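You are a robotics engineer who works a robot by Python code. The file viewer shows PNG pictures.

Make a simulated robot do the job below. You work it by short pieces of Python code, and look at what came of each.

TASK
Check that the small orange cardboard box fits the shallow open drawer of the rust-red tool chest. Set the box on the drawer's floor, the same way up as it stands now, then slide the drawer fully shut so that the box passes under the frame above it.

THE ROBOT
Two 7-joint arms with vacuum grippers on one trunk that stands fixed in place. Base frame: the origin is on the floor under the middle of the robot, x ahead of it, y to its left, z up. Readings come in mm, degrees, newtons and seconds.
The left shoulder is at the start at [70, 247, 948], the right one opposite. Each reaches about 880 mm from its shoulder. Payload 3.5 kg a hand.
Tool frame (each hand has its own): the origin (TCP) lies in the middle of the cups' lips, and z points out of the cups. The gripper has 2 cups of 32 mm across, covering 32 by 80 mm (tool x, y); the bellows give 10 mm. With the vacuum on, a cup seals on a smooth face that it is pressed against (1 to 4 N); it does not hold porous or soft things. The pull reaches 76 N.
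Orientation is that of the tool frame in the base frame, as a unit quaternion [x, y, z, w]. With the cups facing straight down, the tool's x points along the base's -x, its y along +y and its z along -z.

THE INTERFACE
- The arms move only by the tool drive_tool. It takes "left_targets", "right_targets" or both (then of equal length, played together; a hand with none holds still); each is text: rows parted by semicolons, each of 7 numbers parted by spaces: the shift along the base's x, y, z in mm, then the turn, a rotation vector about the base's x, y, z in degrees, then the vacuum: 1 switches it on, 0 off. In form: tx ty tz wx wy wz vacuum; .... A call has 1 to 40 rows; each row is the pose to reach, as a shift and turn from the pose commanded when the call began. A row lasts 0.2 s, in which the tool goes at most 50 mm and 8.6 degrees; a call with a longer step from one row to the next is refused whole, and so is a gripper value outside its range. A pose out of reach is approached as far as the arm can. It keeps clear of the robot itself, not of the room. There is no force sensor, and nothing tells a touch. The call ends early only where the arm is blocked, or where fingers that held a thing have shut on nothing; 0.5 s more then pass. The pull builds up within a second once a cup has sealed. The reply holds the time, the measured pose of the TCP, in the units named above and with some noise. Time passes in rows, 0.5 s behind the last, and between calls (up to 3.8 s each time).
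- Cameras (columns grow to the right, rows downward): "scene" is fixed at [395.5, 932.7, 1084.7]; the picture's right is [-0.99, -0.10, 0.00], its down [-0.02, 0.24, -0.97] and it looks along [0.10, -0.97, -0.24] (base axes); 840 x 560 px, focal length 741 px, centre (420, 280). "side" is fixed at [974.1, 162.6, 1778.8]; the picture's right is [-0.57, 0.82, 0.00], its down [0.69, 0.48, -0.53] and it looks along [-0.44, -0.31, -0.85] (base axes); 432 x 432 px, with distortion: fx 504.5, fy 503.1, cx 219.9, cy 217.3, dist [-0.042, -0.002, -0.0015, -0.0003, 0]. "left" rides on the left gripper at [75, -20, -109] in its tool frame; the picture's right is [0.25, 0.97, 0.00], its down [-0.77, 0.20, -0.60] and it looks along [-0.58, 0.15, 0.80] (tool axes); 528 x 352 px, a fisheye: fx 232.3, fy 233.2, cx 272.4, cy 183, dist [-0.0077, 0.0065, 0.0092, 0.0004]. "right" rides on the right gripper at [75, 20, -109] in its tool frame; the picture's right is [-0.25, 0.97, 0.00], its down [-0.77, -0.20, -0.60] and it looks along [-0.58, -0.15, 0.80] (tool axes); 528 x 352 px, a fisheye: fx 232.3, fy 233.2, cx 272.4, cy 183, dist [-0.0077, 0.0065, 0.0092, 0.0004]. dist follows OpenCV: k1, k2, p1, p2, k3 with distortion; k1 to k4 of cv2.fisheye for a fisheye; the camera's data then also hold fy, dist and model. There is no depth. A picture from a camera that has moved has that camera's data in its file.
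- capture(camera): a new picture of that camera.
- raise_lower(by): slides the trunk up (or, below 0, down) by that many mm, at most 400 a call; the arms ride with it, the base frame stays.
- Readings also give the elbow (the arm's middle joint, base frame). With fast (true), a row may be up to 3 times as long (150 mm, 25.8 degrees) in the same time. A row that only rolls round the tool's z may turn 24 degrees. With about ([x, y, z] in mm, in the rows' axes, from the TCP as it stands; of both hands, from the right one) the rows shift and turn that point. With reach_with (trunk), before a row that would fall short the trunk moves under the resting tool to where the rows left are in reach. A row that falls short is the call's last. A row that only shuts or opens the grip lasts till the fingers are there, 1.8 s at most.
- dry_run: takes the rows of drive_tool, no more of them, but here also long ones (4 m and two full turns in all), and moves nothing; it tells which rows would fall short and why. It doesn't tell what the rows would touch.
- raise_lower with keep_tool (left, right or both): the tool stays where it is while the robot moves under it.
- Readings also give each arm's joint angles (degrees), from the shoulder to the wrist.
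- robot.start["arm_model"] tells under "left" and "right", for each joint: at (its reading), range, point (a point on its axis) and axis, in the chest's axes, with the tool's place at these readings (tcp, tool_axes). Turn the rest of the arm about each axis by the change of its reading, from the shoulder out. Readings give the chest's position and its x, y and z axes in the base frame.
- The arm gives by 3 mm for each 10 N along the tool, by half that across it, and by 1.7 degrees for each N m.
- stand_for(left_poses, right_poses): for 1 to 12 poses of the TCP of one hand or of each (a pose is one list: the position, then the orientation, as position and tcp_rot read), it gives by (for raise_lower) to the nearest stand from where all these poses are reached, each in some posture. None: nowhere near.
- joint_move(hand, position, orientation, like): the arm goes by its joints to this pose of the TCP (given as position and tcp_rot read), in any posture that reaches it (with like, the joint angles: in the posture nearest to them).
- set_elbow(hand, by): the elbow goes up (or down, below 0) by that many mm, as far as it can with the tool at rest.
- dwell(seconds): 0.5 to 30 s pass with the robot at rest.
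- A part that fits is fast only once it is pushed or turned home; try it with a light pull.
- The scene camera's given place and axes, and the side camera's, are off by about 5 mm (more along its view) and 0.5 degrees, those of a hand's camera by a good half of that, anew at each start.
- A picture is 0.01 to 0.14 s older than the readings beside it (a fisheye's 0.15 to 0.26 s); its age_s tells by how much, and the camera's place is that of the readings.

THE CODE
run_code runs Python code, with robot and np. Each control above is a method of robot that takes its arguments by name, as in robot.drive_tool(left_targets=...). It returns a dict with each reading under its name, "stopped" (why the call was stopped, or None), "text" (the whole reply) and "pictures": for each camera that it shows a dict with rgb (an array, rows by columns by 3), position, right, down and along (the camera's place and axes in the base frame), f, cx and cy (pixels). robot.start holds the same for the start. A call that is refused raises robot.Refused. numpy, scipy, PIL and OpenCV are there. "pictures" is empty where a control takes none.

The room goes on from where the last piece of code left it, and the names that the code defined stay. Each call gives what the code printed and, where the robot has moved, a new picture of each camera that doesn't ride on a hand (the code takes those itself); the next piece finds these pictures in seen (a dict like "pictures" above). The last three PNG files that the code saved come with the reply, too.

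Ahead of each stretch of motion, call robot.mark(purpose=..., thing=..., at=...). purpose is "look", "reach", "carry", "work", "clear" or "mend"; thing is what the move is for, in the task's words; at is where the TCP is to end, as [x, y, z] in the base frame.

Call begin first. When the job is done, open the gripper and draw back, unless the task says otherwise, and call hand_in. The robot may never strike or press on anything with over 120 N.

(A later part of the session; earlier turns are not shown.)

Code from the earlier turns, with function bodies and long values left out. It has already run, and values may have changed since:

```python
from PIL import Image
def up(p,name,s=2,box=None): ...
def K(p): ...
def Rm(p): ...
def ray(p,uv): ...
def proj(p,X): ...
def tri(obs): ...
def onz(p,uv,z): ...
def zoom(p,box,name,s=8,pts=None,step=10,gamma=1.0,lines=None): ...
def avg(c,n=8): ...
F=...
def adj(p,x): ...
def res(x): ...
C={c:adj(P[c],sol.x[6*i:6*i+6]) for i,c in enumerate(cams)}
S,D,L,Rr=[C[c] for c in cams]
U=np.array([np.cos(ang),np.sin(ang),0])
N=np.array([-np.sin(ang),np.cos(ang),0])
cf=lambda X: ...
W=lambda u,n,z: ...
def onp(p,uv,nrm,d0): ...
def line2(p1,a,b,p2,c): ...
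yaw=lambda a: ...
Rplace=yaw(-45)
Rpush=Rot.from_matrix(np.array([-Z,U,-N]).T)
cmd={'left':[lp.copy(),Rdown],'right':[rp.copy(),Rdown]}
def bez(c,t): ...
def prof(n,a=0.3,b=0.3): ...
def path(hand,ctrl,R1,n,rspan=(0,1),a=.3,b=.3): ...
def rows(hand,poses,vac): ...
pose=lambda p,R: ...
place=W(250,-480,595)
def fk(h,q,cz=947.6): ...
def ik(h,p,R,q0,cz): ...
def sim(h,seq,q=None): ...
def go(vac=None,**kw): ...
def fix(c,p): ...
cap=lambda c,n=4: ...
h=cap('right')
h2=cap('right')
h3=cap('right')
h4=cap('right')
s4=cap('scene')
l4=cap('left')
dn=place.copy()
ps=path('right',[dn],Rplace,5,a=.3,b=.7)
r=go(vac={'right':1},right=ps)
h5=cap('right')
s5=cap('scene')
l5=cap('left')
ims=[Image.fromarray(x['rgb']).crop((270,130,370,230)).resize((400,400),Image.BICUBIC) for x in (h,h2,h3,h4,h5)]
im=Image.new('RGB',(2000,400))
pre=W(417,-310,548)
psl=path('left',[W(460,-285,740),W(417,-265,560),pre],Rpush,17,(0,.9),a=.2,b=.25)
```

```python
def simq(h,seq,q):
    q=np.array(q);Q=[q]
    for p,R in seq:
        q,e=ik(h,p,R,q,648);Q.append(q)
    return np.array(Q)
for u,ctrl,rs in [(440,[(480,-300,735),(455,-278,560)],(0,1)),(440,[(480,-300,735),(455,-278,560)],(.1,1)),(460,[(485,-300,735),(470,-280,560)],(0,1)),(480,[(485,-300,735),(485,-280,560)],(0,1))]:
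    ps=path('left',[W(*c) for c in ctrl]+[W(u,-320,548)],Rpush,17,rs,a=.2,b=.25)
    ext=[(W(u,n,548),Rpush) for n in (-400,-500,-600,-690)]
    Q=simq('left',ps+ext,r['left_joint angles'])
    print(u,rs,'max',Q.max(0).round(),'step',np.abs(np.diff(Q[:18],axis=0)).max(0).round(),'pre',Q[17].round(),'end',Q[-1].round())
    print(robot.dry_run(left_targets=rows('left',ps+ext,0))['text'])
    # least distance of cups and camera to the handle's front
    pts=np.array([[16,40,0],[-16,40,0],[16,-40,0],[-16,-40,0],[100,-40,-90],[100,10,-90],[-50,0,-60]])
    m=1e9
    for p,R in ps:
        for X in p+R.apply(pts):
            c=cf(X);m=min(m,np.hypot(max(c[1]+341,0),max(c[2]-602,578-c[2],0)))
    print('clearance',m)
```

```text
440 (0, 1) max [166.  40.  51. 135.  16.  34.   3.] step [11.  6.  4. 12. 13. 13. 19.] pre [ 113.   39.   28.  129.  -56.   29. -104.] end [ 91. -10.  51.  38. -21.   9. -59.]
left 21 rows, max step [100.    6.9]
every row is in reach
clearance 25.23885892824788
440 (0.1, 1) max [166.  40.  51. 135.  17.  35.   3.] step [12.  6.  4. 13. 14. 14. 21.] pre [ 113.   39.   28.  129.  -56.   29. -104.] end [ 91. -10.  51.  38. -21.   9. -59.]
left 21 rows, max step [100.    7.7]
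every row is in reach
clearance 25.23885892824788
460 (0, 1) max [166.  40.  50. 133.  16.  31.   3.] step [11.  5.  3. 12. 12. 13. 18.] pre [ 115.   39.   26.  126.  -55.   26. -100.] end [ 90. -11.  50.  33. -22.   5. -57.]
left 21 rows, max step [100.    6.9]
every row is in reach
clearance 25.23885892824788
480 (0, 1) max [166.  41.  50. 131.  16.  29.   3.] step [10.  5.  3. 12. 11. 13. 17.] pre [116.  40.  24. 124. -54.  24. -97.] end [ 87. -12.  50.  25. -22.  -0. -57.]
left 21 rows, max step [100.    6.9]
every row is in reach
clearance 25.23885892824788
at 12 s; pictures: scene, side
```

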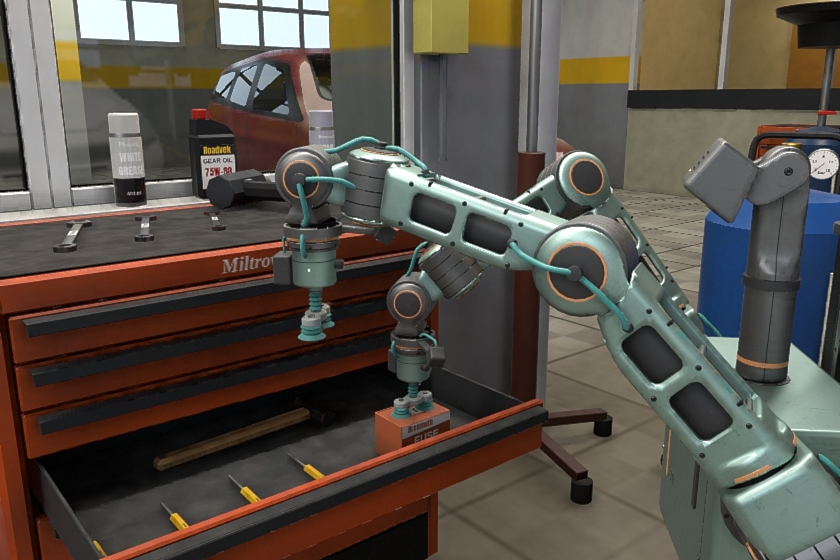

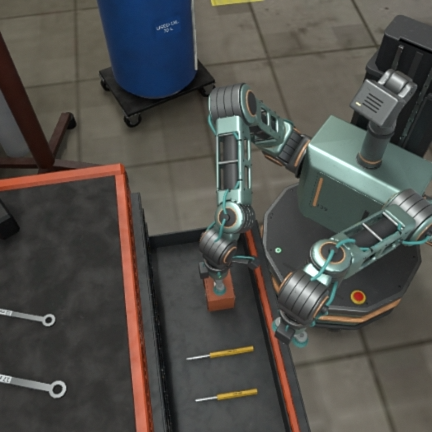

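```python
upR=W(240,-470,715)
robot.mark(purpose='clear',thing='small orange cardboard box',at=[float(x) for x in upR.round(1)])
ps=[tuple(cmd['right'])]*3+path('right',[dn+[0,0,70],upR],Rplace,6,a=.5,b=.3)
r=go(vac={'right':0},right=ps)
s6=cap('scene');h6=cap('right');l6=cap('left')
# the box must have stayed: compare its patch
pa=lambda s:s['rgb'][428:445,378:398].astype(float)
dev=np.abs(pa(s6)-pa(s5)).mean();print('patch change',dev)
if r['stopped'] is None and dev<15:
    UP=440
    robot.mark(purpose='reach',thing='shallow open drawer',at=[float(x) for x in W(UP,-366,548).round(1)])
    psl=path('left',[W(480,-295,735),W(452,-268,552),W(UP,-330,548)],Rpush,18,(0,.98),a=.2,b=.25)
    r=go(vac={'left':0},left=psl)
l7=cap('left');h7=cap('right');s7=cap('scene');d7=cap('side')
zoom(l7,(0,0,528,352),'a.png',2,step=50,gamma=.7)
zoom(h7,(0,0,528,352),'b.png',2,step=50,gamma=.7)
```

```text
right 9 rows, max step [30.2  0. ]
stopped None
time_s: 15.0
left_position: [609.9, 77.6, 803.4]
left_tcp_rot: [0.0, 1.0, 0.0, 0.0]
left_joint angles: [144.3, -12.6, 13.1, 43.9, 14.8, -98.9, 3.3]
left_elbow: [297.3, 159.6, 914.7]
right_position: [503.5, -163.5, 717.6]
right_tcp_rot: [0.384, 0.923, 0.001, -0.001]
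right_joint angles: [161.5, 6.1, 29.0, 92.9, 41.1, -68.5, 32.5]
right_elbow: [208.1, -268.3, 976.7]
right joints allow a turn about the tool's z of: [160.0, -260.0]
trunk travel left (down, up): [-143.0, 697.0]
chest position: [-0.3, -0.9, 647.9]
chest axes: [[1.0, 0.0, -0.0002], [0.0, 1.0, 0.0], [0.0002, 0.0, 1.0]]
patch change 0.6529411764705882
left 18 rows, max step [19.7  6.7]
stopped None
time_s: 19.0
left_position: [545.9, 78.0, 548.7]
left_tcp_rot: [0.269, 0.654, -0.271, 0.653]
left_joint angles: [111.9, 38.3, 30.2, 127.6, -53.6, 29.9, -102.4]
left_elbow: [346.5, 456.8, 730.5]
right_position: [503.5, -163.7, 717.2]
right_tcp_rot: [0.384, 0.923, 0.0, 0.0]
right_joint angles: [161.5, 6.1, 29.0, 93.0, 41.1, -68.4, 32.5]
right_elbow: [208.1, -268.3, 976.7]
left joints allow a turn about the tool's z of: [70.0, -280.0]
trunk travel left (down, up): [-143.0, 697.0]
chest position: [-0.4, -0.9, 647.9]
chest axes: [[1.0, 0.0001, -0.0001], [-0.0001, 1.0, 0.0001], [0.0001, -0.0001, 1.0]]
at 19 s; pictures: scene, side, a.png, b.png
```

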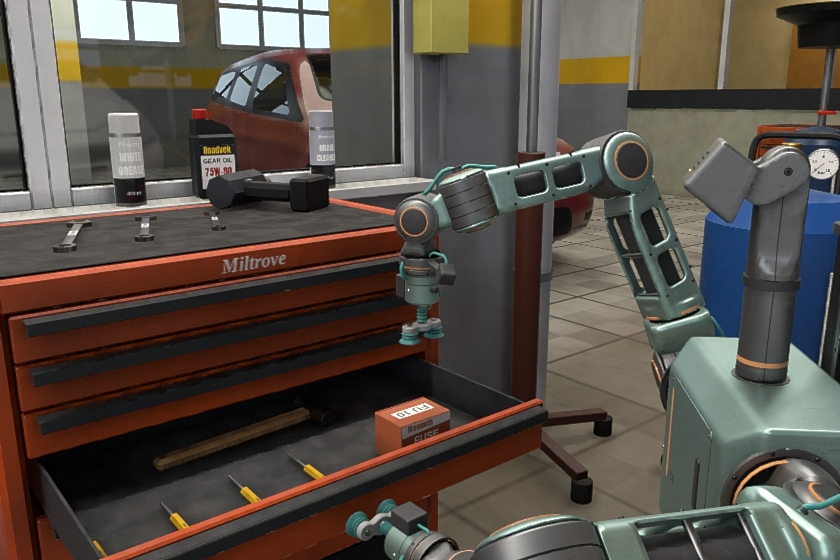

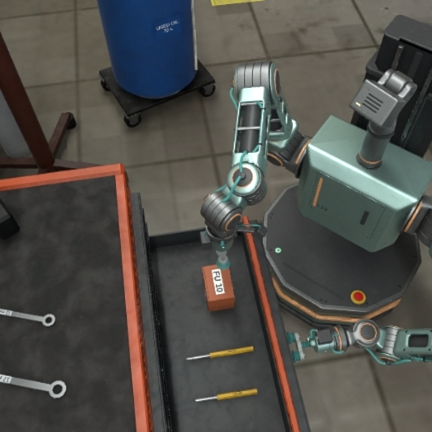

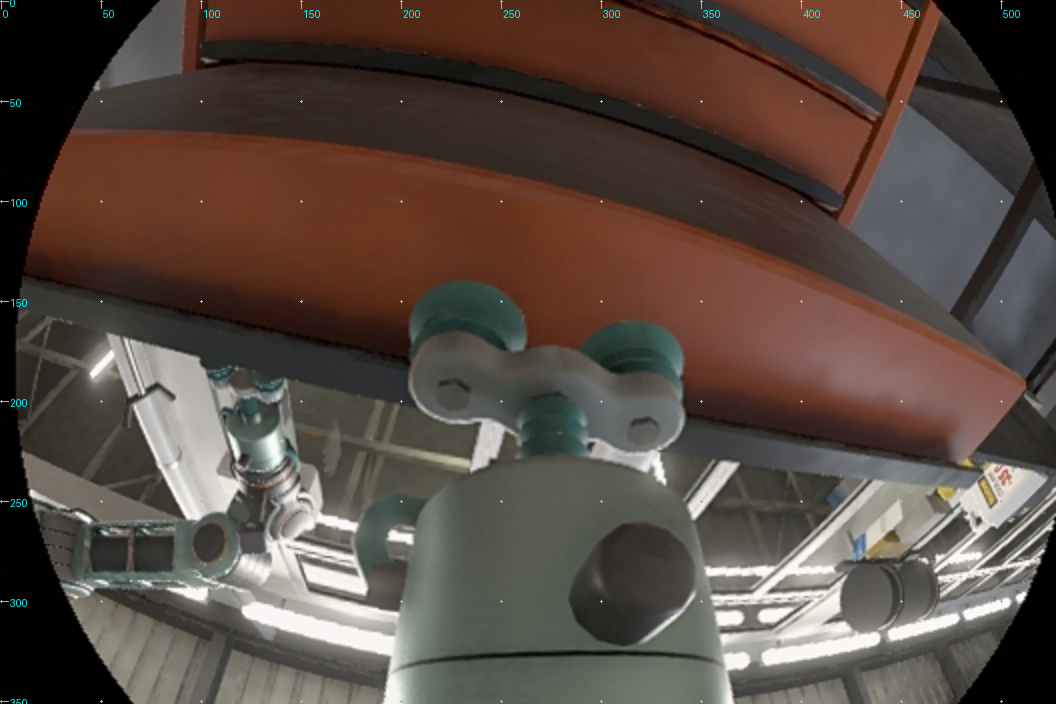

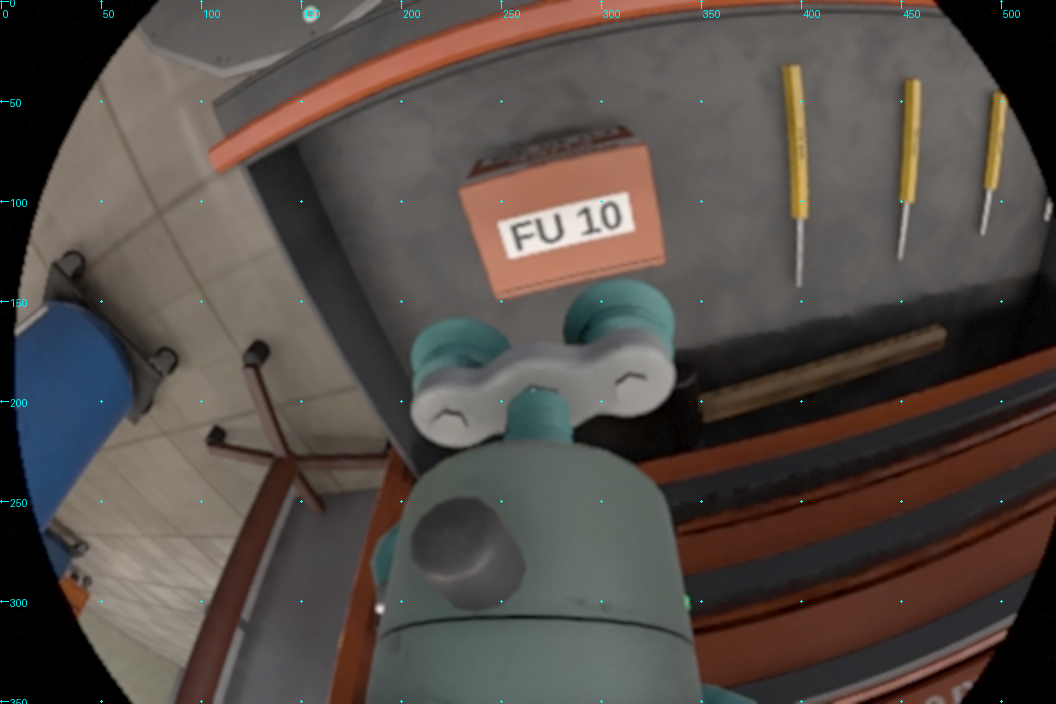

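```python
def front(n,z0=518,z1=601):
    return [(W(67,n,z0),W(768,n,z0)),(W(67,n,z1),W(768,n,z1)),(W(67,n,z0),W(67,n,z1)),(W(768,n,z0),W(768,n,z1)),
            (W(82.5,n+24.5,z1-5),W(753,n+24.5,z1-5)),(W(82.5,n+24.5,z1-23),W(753,n+24.5,z1-23)),(W(82.5,n+24.5,z1-5),W(82.5,n+24.5,z1-23)),(W(753,n+24.5,z1-5),W(753,n+24.5,z1-23))]
zoom(l7,(0,0,528,260),'a.png',3,step=50,gamma=.6,lines=front(-366)+front(-666,430,515))
zoom(h7,(80,0,528,352),'b.png',3,step=50,gamma=.6,lines=front(-366)+front(-666,604,669)+front(-666,672,737))
print([cf(line2(S,(540.5,447),(466,479),l7,q)).round(1) for q in [(100,67),(250,85),(400,138)]])
```

```text
[array([ 301.2, -371.8,  513.1]), array([ 416.1, -373.3,  511.7]), array([ 534.2, -368.7,  514.9])]
at 19 s; pictures: a.png, b.png
```

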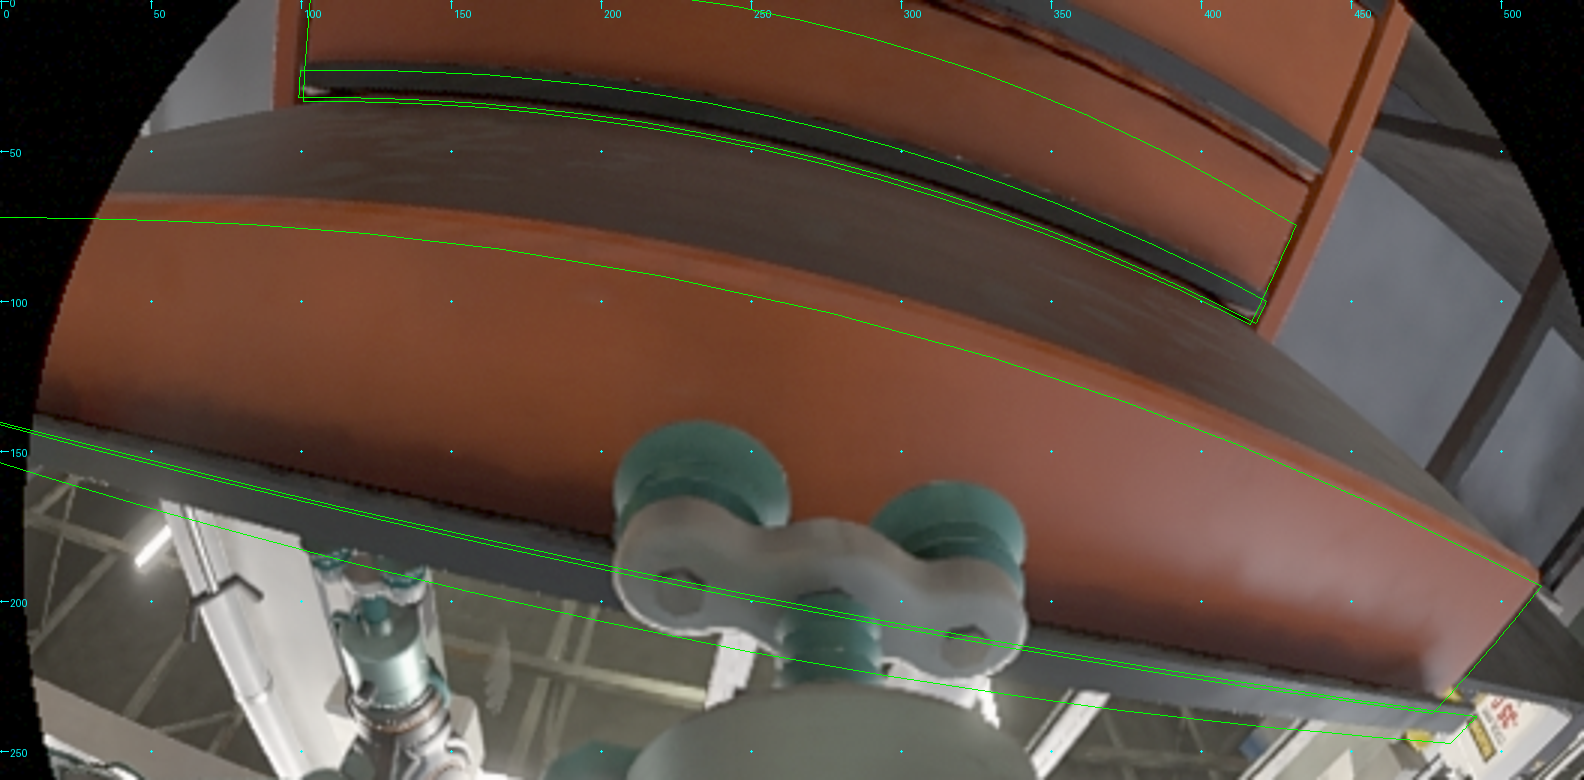

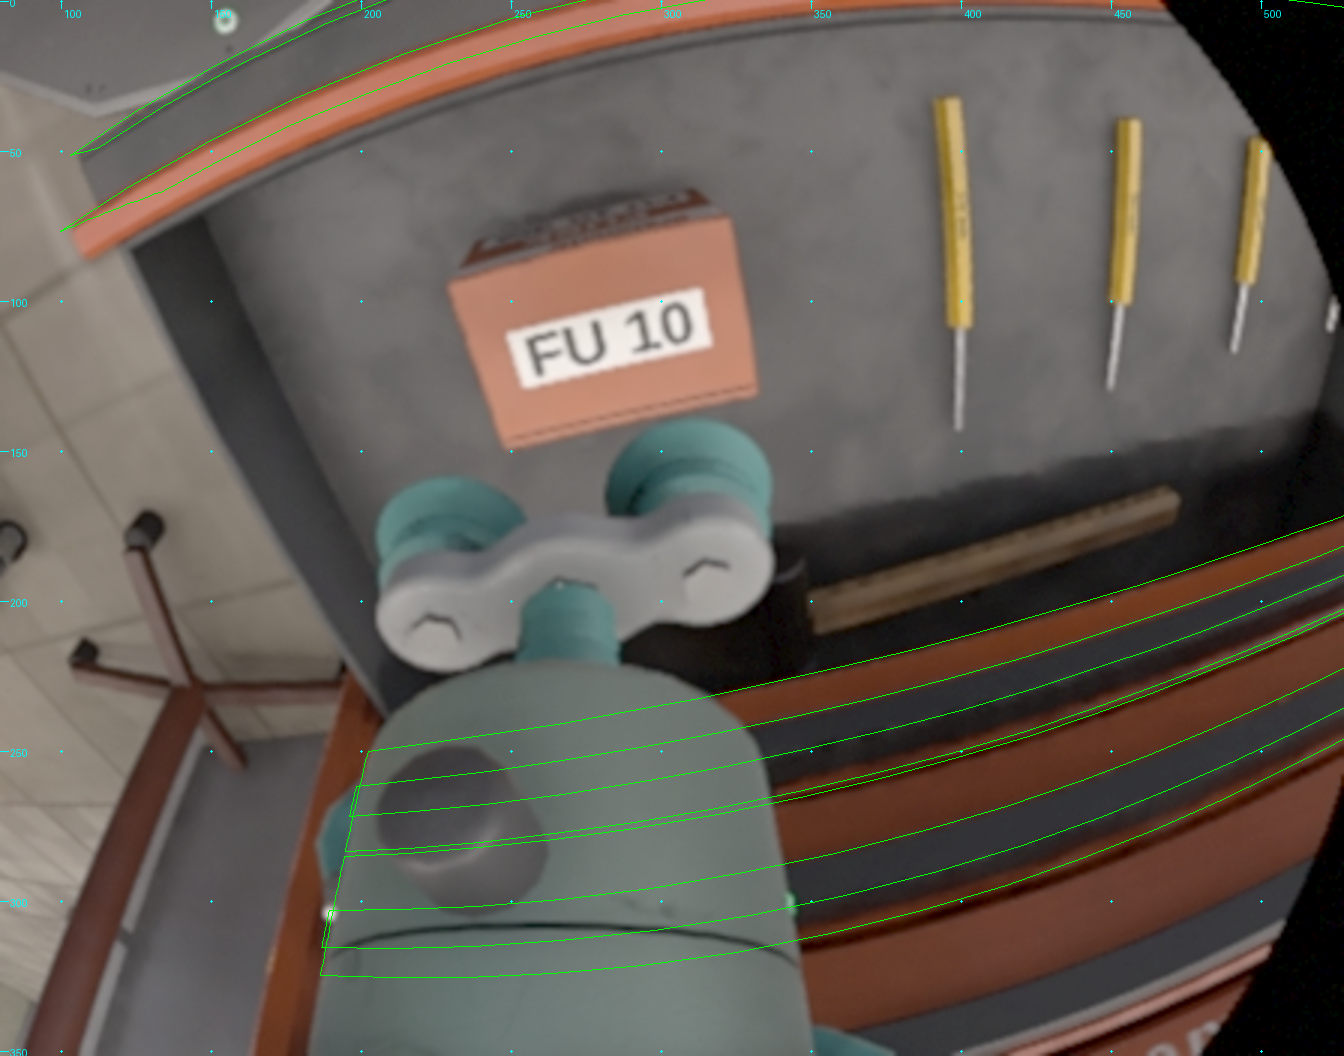

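```python
robot.mark(purpose='work',thing='shallow open drawer',at=[float(x) for x in W(UP,-676,546).round(1)])
st=np.cumsum([6,10,10,10,10,12,15,18,20,20,20,20,20,18,15,10,6])
ps=[(W(UP,-330-s,546+2*max(0,1-s/26)),Rpush) for s in st]
r=go(vac={'left':0},left=ps)
print(cf(np.array(r['left_position'])))
l8=cap('left');h8=cap('right');s8=cap('scene');d8=cap('side')
zoom(l8,(0,0,528,352),'a.png',2,step=50,gamma=.7)
zoom(h8,(80,0,528,352),'b.png',3,step=50,gamma=.6,lines=front(-566))
zoom(s8,(280,320,480,450),'c.png',6,gamma=.6,lines=front(-566))
```

```text
left 17 rows, max step [20.  0.]
stopped None
time_s: 22.8
left_position: [715.2, -91.1, 546.0]
left_tcp_rot: [0.268, 0.654, -0.271, 0.654]
left_joint angles: [103.5, 8.7, 45.1, 81.6, -30.6, 28.0, -68.3]
left_elbow: [420.0, 281.0, 708.9]
right_position: [503.5, -163.5, 717.2]
right_tcp_rot: [0.384, 0.923, 0.0, 0.0]
right_joint angles: [161.5, 6.1, 28.9, 92.8, 41.1, -68.5, 32.4]
right_elbow: [209.2, -268.4, 977.1]
left joints allow a turn about the tool's z of: [130.0, -310.0]
trunk travel left (down, up): [-143.0, 697.0]
chest position: [-0.4, -1.4, 646.6]
chest axes: [[1.0, 0.0, -0.0002], [0.0, 1.0, -0.0003], [0.0002, 0.0003, 1.0]]
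[ 441.30534214 -570.14019767  546.        ]
at 23 s; pictures: scene, side, a.png, b.png, c.png
```

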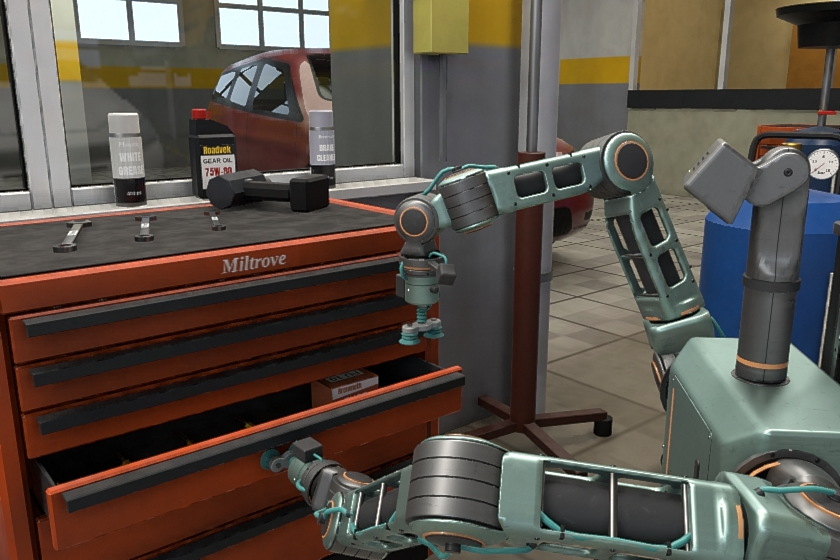

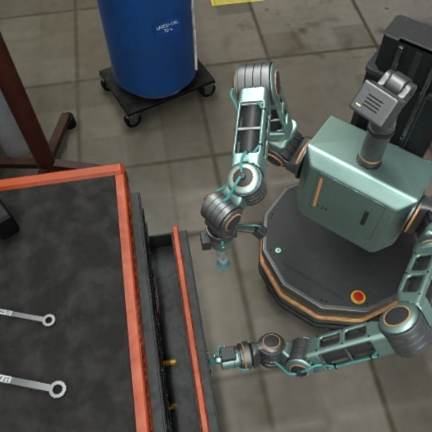

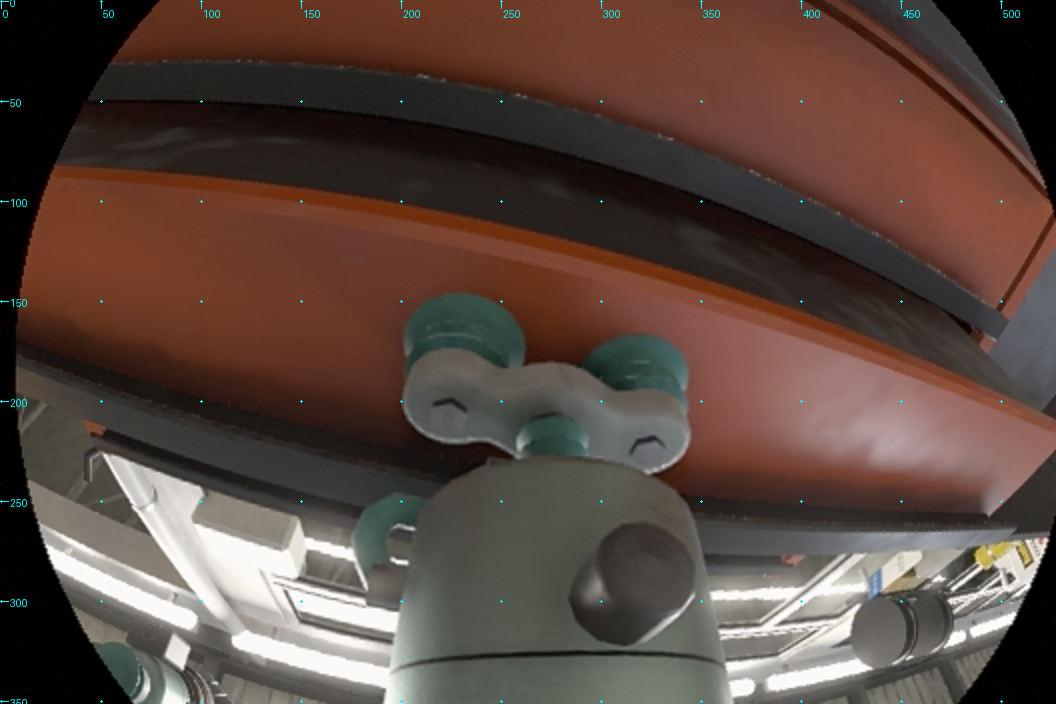

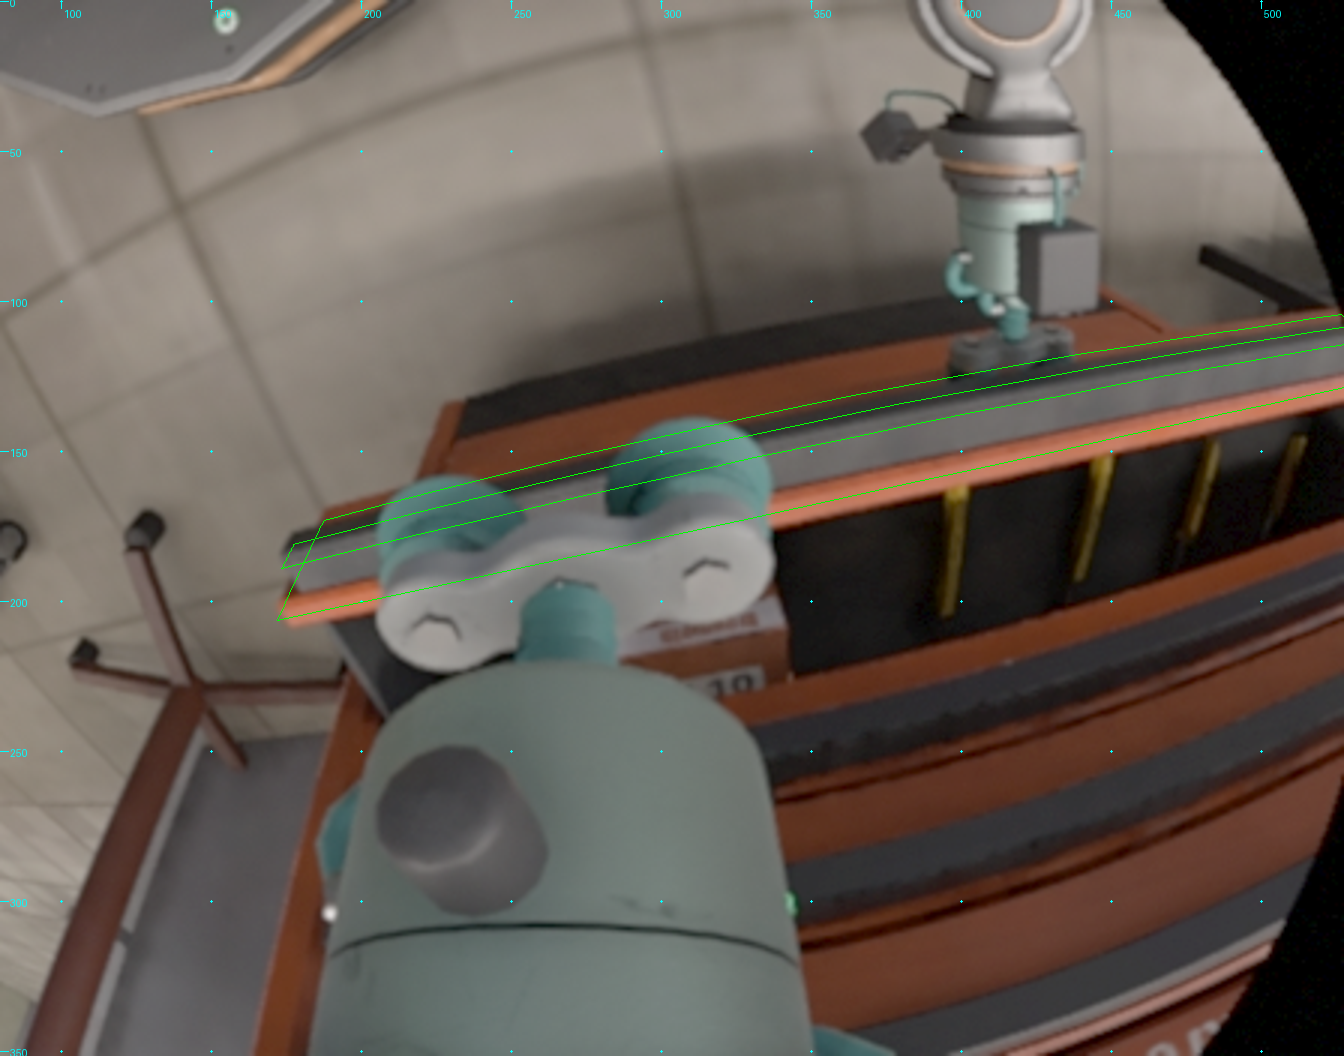

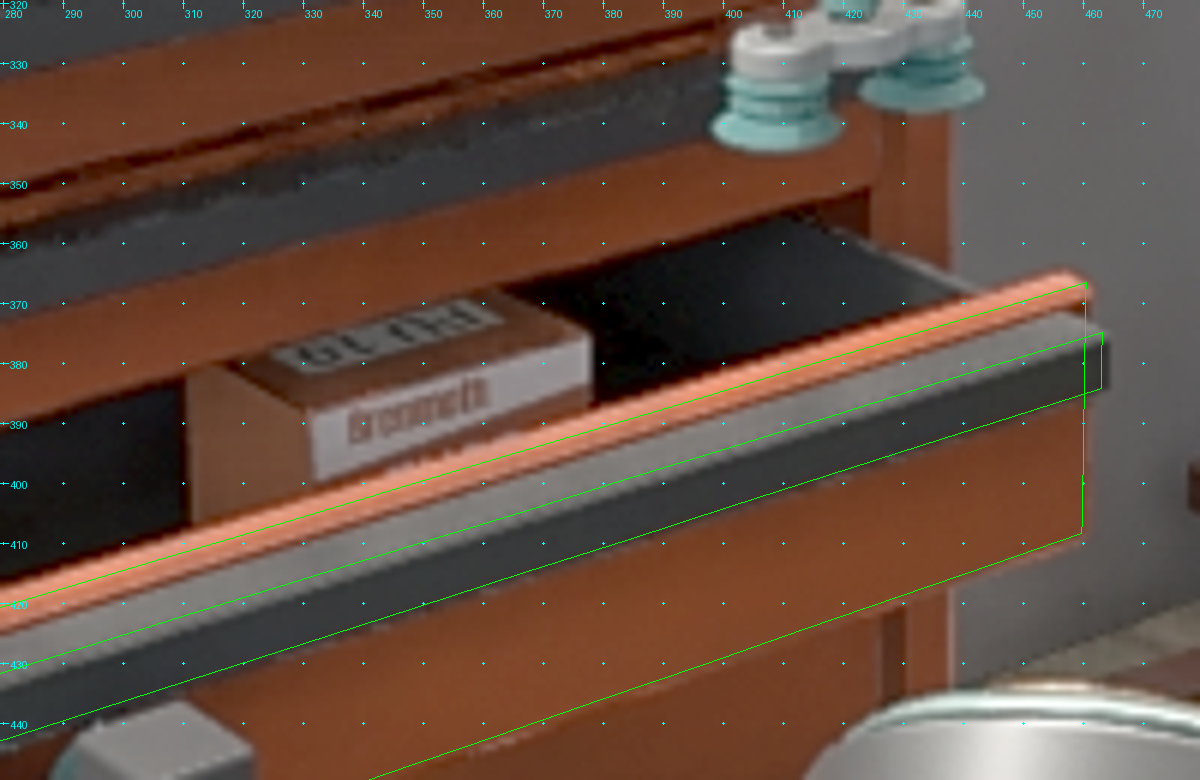

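```python
print('handle',cf(onp(s8,(464.4,375.2),U,82.5)).round(1),'was -341.4; shut ones -640.3')
print('box FL',cf(onp(s8,(330.8,387),U,300.4)).round(1),'was',cf(onp(s5,(400.7,426.7),U,300.4)).round(1))
print('box FR',cf(onp(s8,(378.2,374.3),U,201)).round(1),'was',cf(onp(s5,(449.5,410),U,201)).round(1))
print('box FL h',cf(onz(h8,(341.5,209),594.5)).round(1),'was',cf(onz(h7,(323.3,71.3),594.5)).round(1))
print('punch',cf(onz(h8,(395.5,205),531)).round(1),'was',cf(onz(h7,(399.3,108.5),531)).round(1))
```

```text
handle [  82.5 -538.3  596.3] was -341.4; shut ones -640.3
box FL [ 300.4 -640.5  596.8] was [ 300.4 -443.2  595.2]
box FR [ 201.  -638.7  596.4] was [ 201.  -443.8  594.7]
box FL h [ 299.6 -639.8  594.5] was [ 301.2 -446.8  594.5]
punch [ 421.  -730.2  531. ] was [ 417.8 -532.3  531. ]
at 23 s; pictures: none, as the robot has not moved
```

```python
st=np.cumsum([7,14,18,18,16,12,9,6,4,2]);print(st[-1])
ps=[(W(UP,-570-s,546),Rpush) for s in st]
r=go(vac={'left':0},left=ps)
print(cf(np.array(r['left_position'])))
l9=cap('left');h9=cap('right');s9=cap('scene');d9=cap('side')
print('camera travel',(l9['position']-l8['position'])@N)
zoom(l9,(0,0,528,352),'a.png',2,step=50,gamma=.7)
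zoom(s9,(0,390,130,560),'b.png',6,gamma=.6)
zoom(s9,(360,310,470,430),'c.png',8,gamma=.6)
```

```text
106
left 10 rows, max step [18.  0.]
stopped None
time_s: 25.1
left_position: [787.3, -165.4, 547.0]
left_tcp_rot: [0.269, 0.654, -0.27, 0.654]
left_joint angles: [94.3, -7.1, 48.2, 46.8, -22.2, 13.9, -58.0]
left_elbow: [422.3, 178.7, 655.2]
right_position: [503.2, -163.7, 717.3]
right_tcp_rot: [0.384, 0.923, 0.0, 0.0]
right_joint angles: [161.5, 6.1, 28.9, 92.8, 41.1, -68.5, 32.4]
right_elbow: [209.0, -271.3, 974.9]
left joints allow a turn about the tool's z of: [160.0, -320.0]
trunk travel left (down, up): [-143.0, 697.0]
chest position: [-0.6, -1.6, 646.7]
chest axes: [[1.0, -0.0002, 0.0002], [0.0002, 1.0, -0.0001], [-0.0002, 0.0001, 1.0]]
[ 439.74970722 -673.66063044  547.        ]
camera travel -104.58147390143871
at 25 s; pictures: scene, side, a.png, b.png, c.png
```

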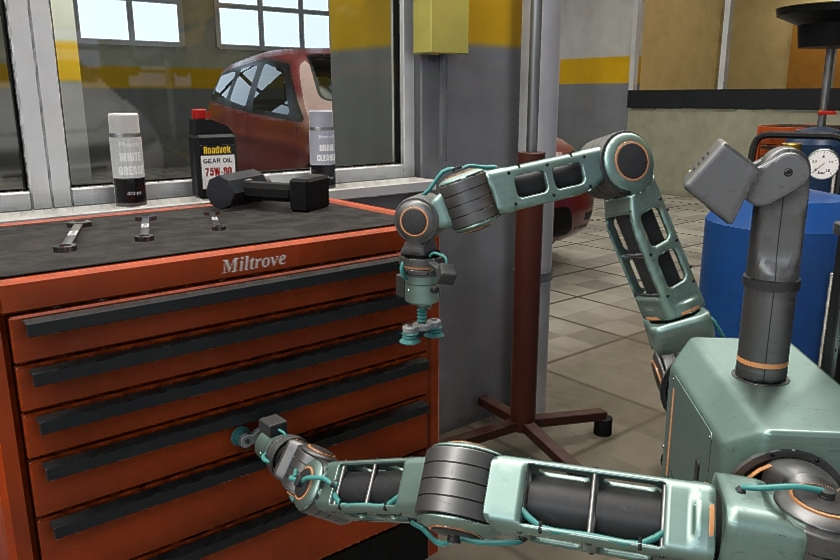

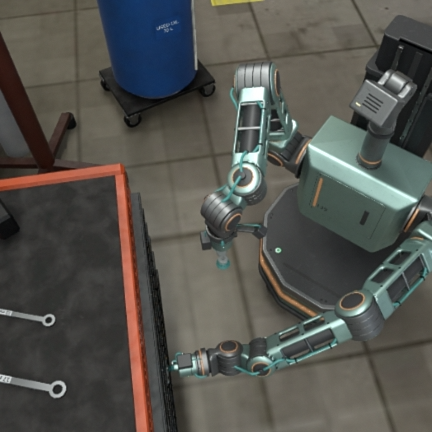

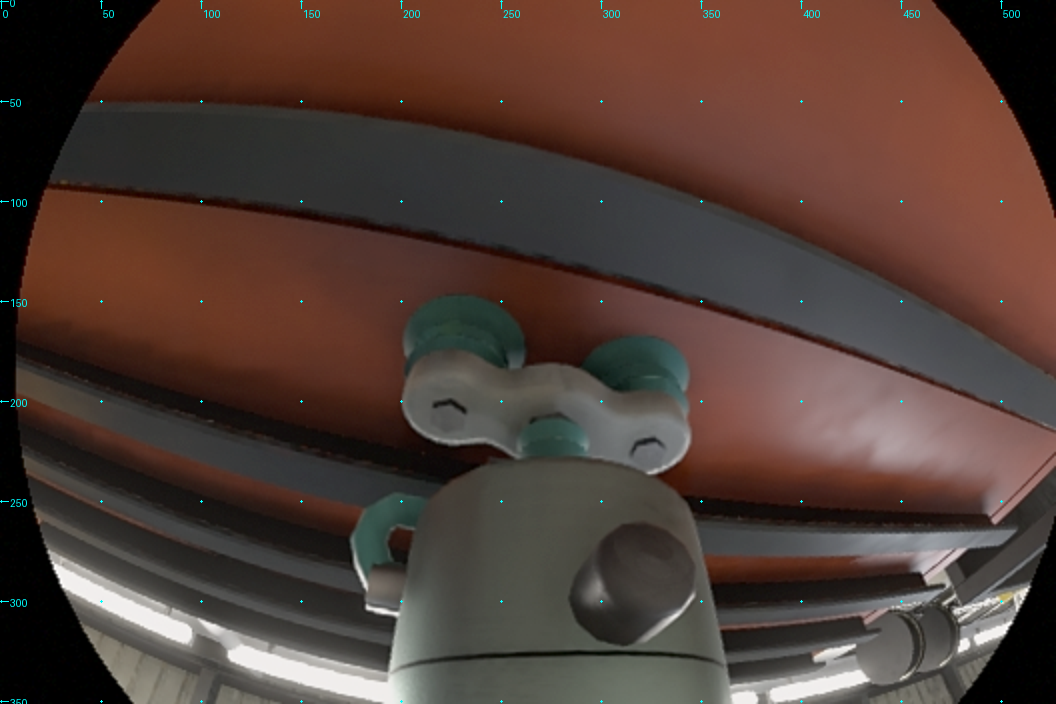

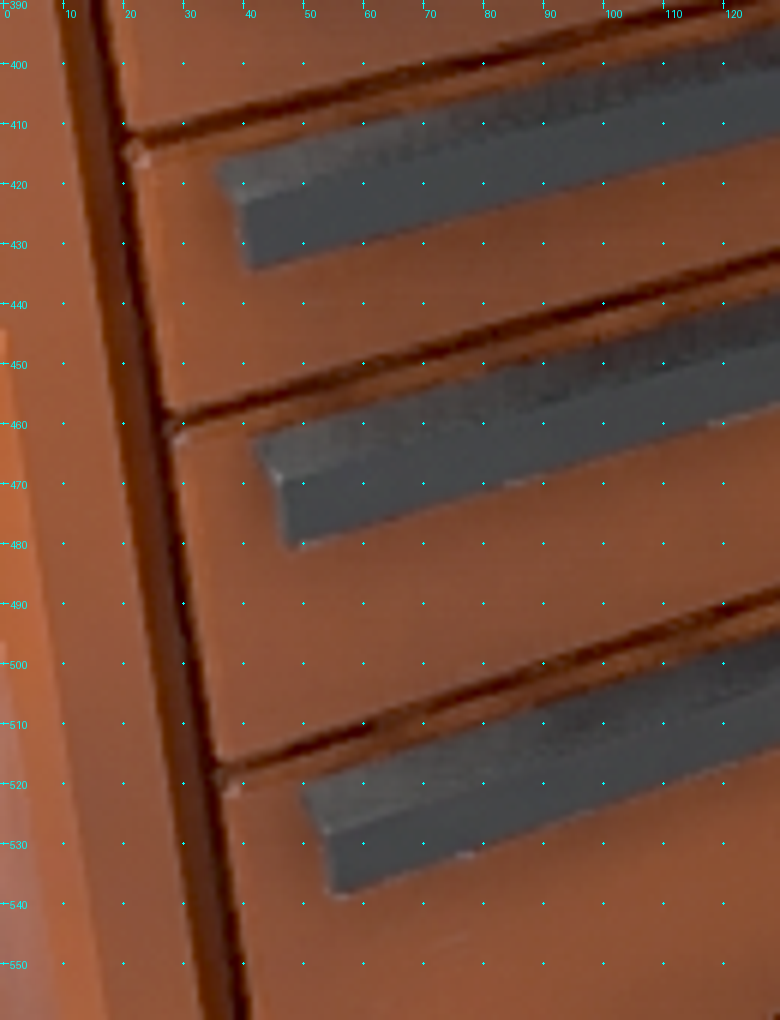

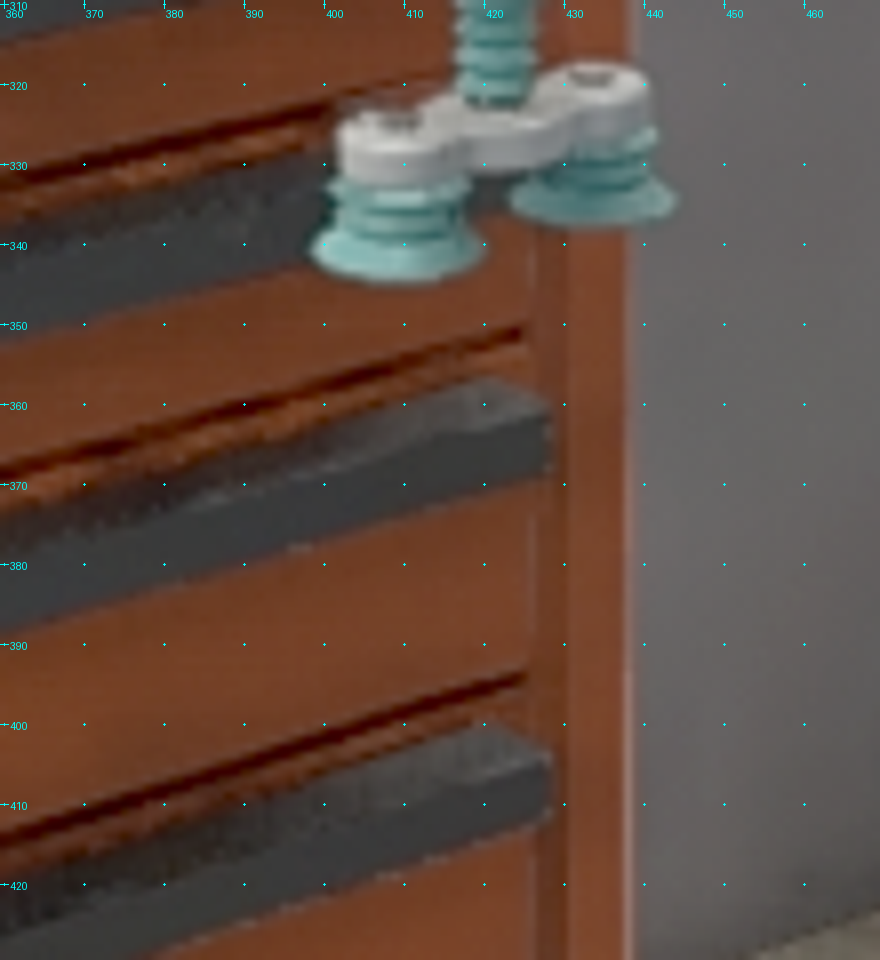

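```python
def edge(p,v0,v1):
    a=p['rgb'][v0:v1,422:435].astype(float);c=(a[...,0]-a[...,2]).mean(0)
    lo=c[:3].mean();hi=c[-3:].mean();return 434.5-((c-lo)/(hi-lo)).sum()
print('handle ends: h3',edge(S,328,333),'h4',edge(s9,363,368),'h5',edge(s9,406,411))
zoom(h9,(330,120,528,330),'a.png',5,step=20,gamma=.6,lines=front(-666)+front(-666,604,669)+front(-666,400,512))
zoom(d9,(110,180,190,300),'b.png',8,gamma=.5)
```

```text
handle ends: h3 429.2429963459196 h4 428.9191919191919 h5 429.1425
at 25 s; pictures: a.png, b.png
```

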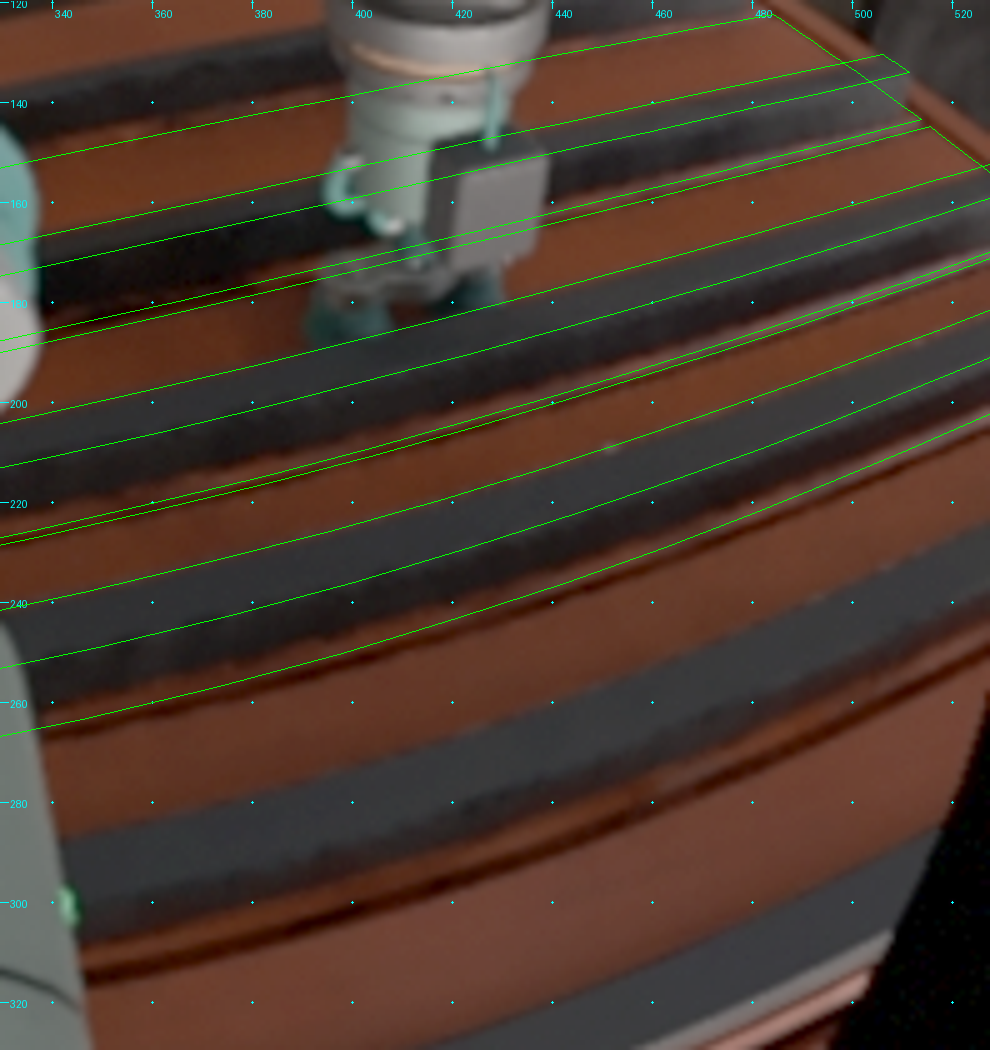

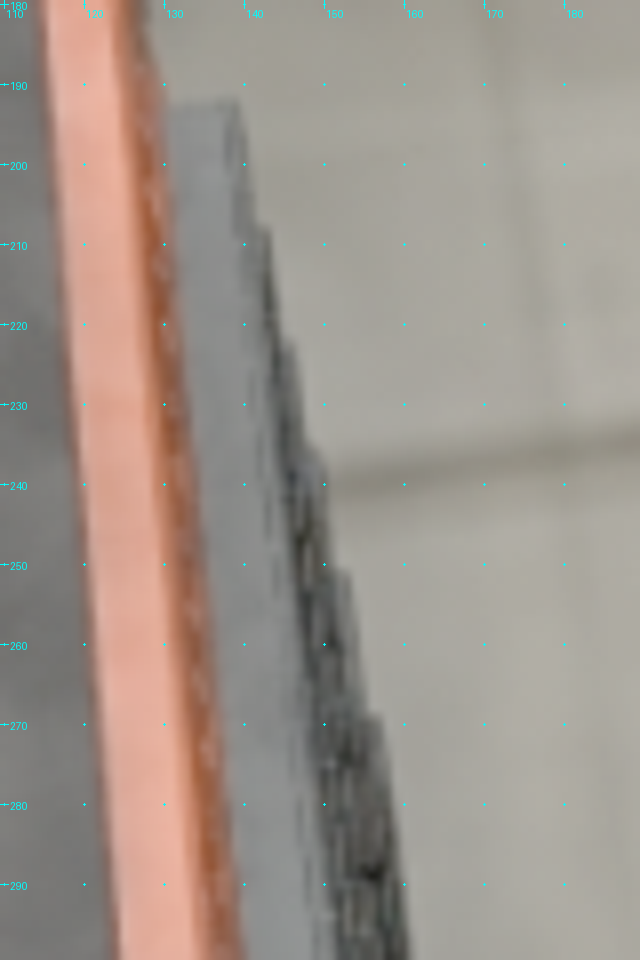

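```python
back=W(UP,-520,546)
robot.mark(purpose='clear',thing='shallow drawer',at=[float(x) for x in back.round(1)])
r=go(vac={'left':0},left=path('left',[back],Rpush,7,a=.5,b=.3))
s10=cap('scene');h10=cap('right')
print('handle ends: h4',edge(s10,363,368),'h5',edge(s10,406,411))
zoom(s10,(0,200,480,560),'a.png',3,gamma=.6,step=50)
df=np.abs(s10['rgb'].astype(int)-S['rgb']).max(2);Image.fromarray(np.clip(df*4,0,255).astype(np.uint8)).save('b.png')
```

```text
left 7 rows, max step [31.4  0. ]
stopped None
time_s: 26.9
left_position: [679.7, -55.9, 546.3]
left_tcp_rot: [0.27, 0.654, -0.272, 0.652]
left_joint angles: [106.6, 14.2, 41.8, 92.8, -35.8, 31.2, -73.3]
left_elbow: [411.1, 312.1, 721.9]
right_position: [503.5, -163.6, 717.1]
right_tcp_rot: [0.384, 0.923, 0.001, -0.001]
right_joint angles: [161.4, 6.1, 29.0, 92.9, 41.1, -68.4, 32.5]
right_elbow: [209.0, -271.3, 974.9]
left joints allow a turn about the tool's z of: [130.0, -310.0]
trunk travel left (down, up): [-143.0, 697.0]
chest position: [-1.1, 0.5, 647.7]
chest axes: [[1.0, 0.0, -0.0001], [0.0, 1.0, -0.0001], [0.0001, 0.0001, 1.0]]
handle ends: h4 428.9135723431498 h5 429.1952736318408
at 27 s; pictures: scene, side, a.png, b.png
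```

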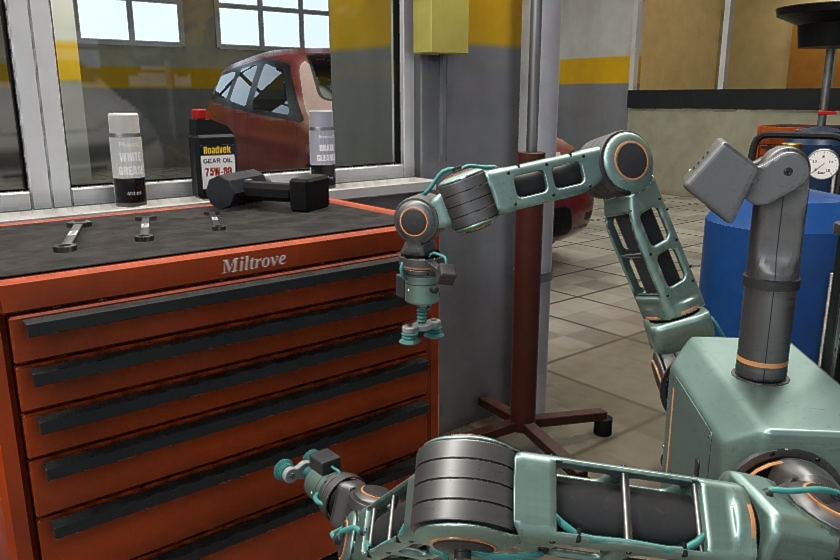

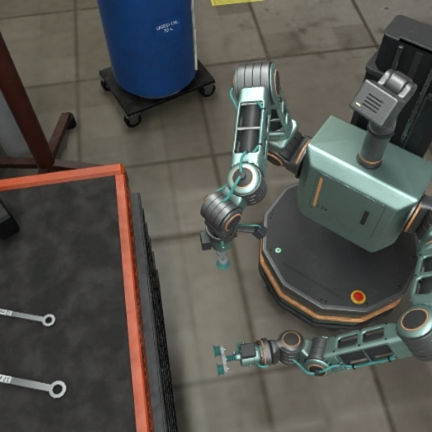

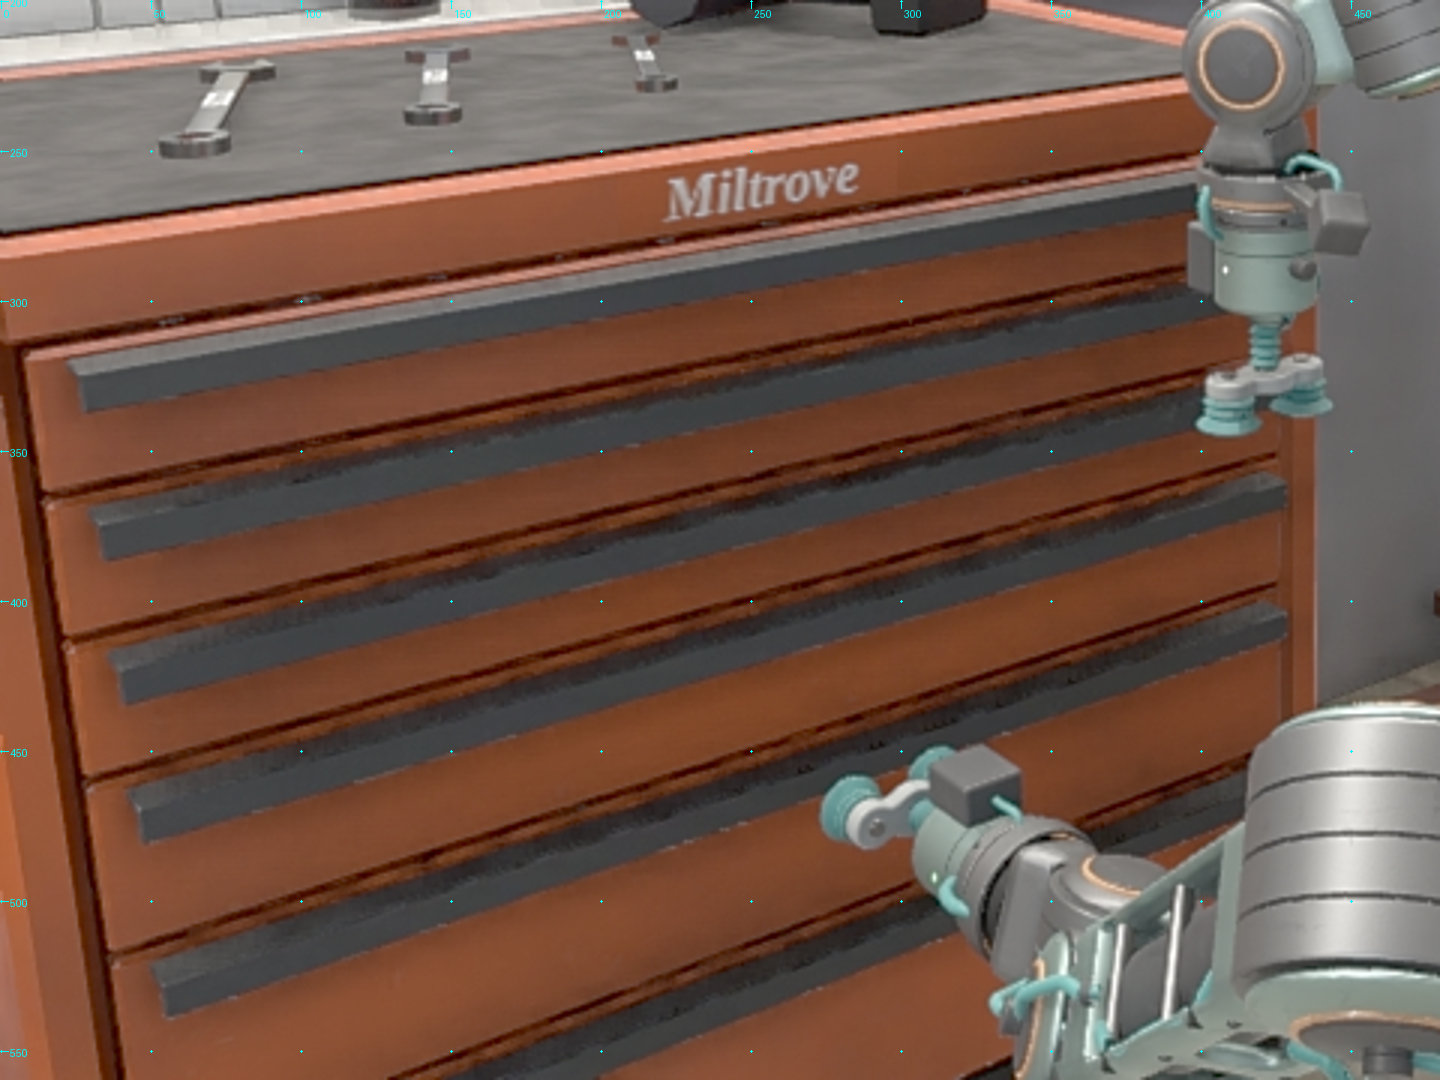

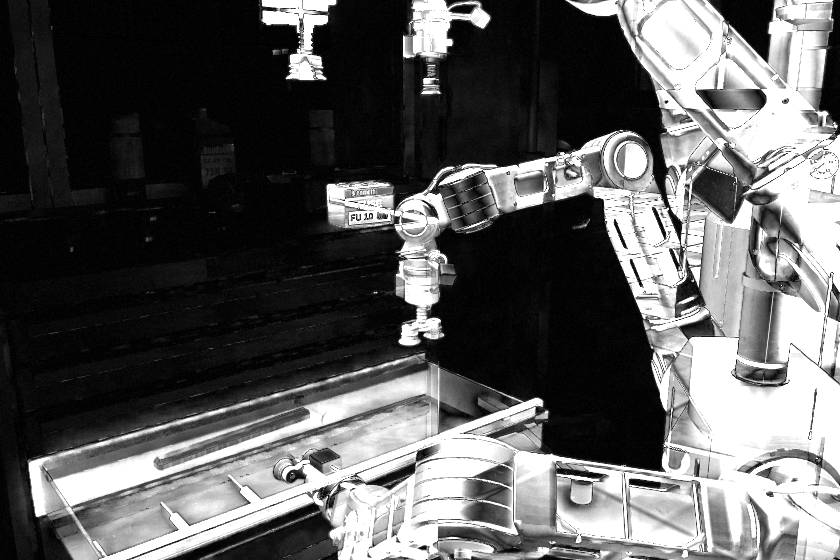

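Request:
hand_in()

```text
Handed in.
```

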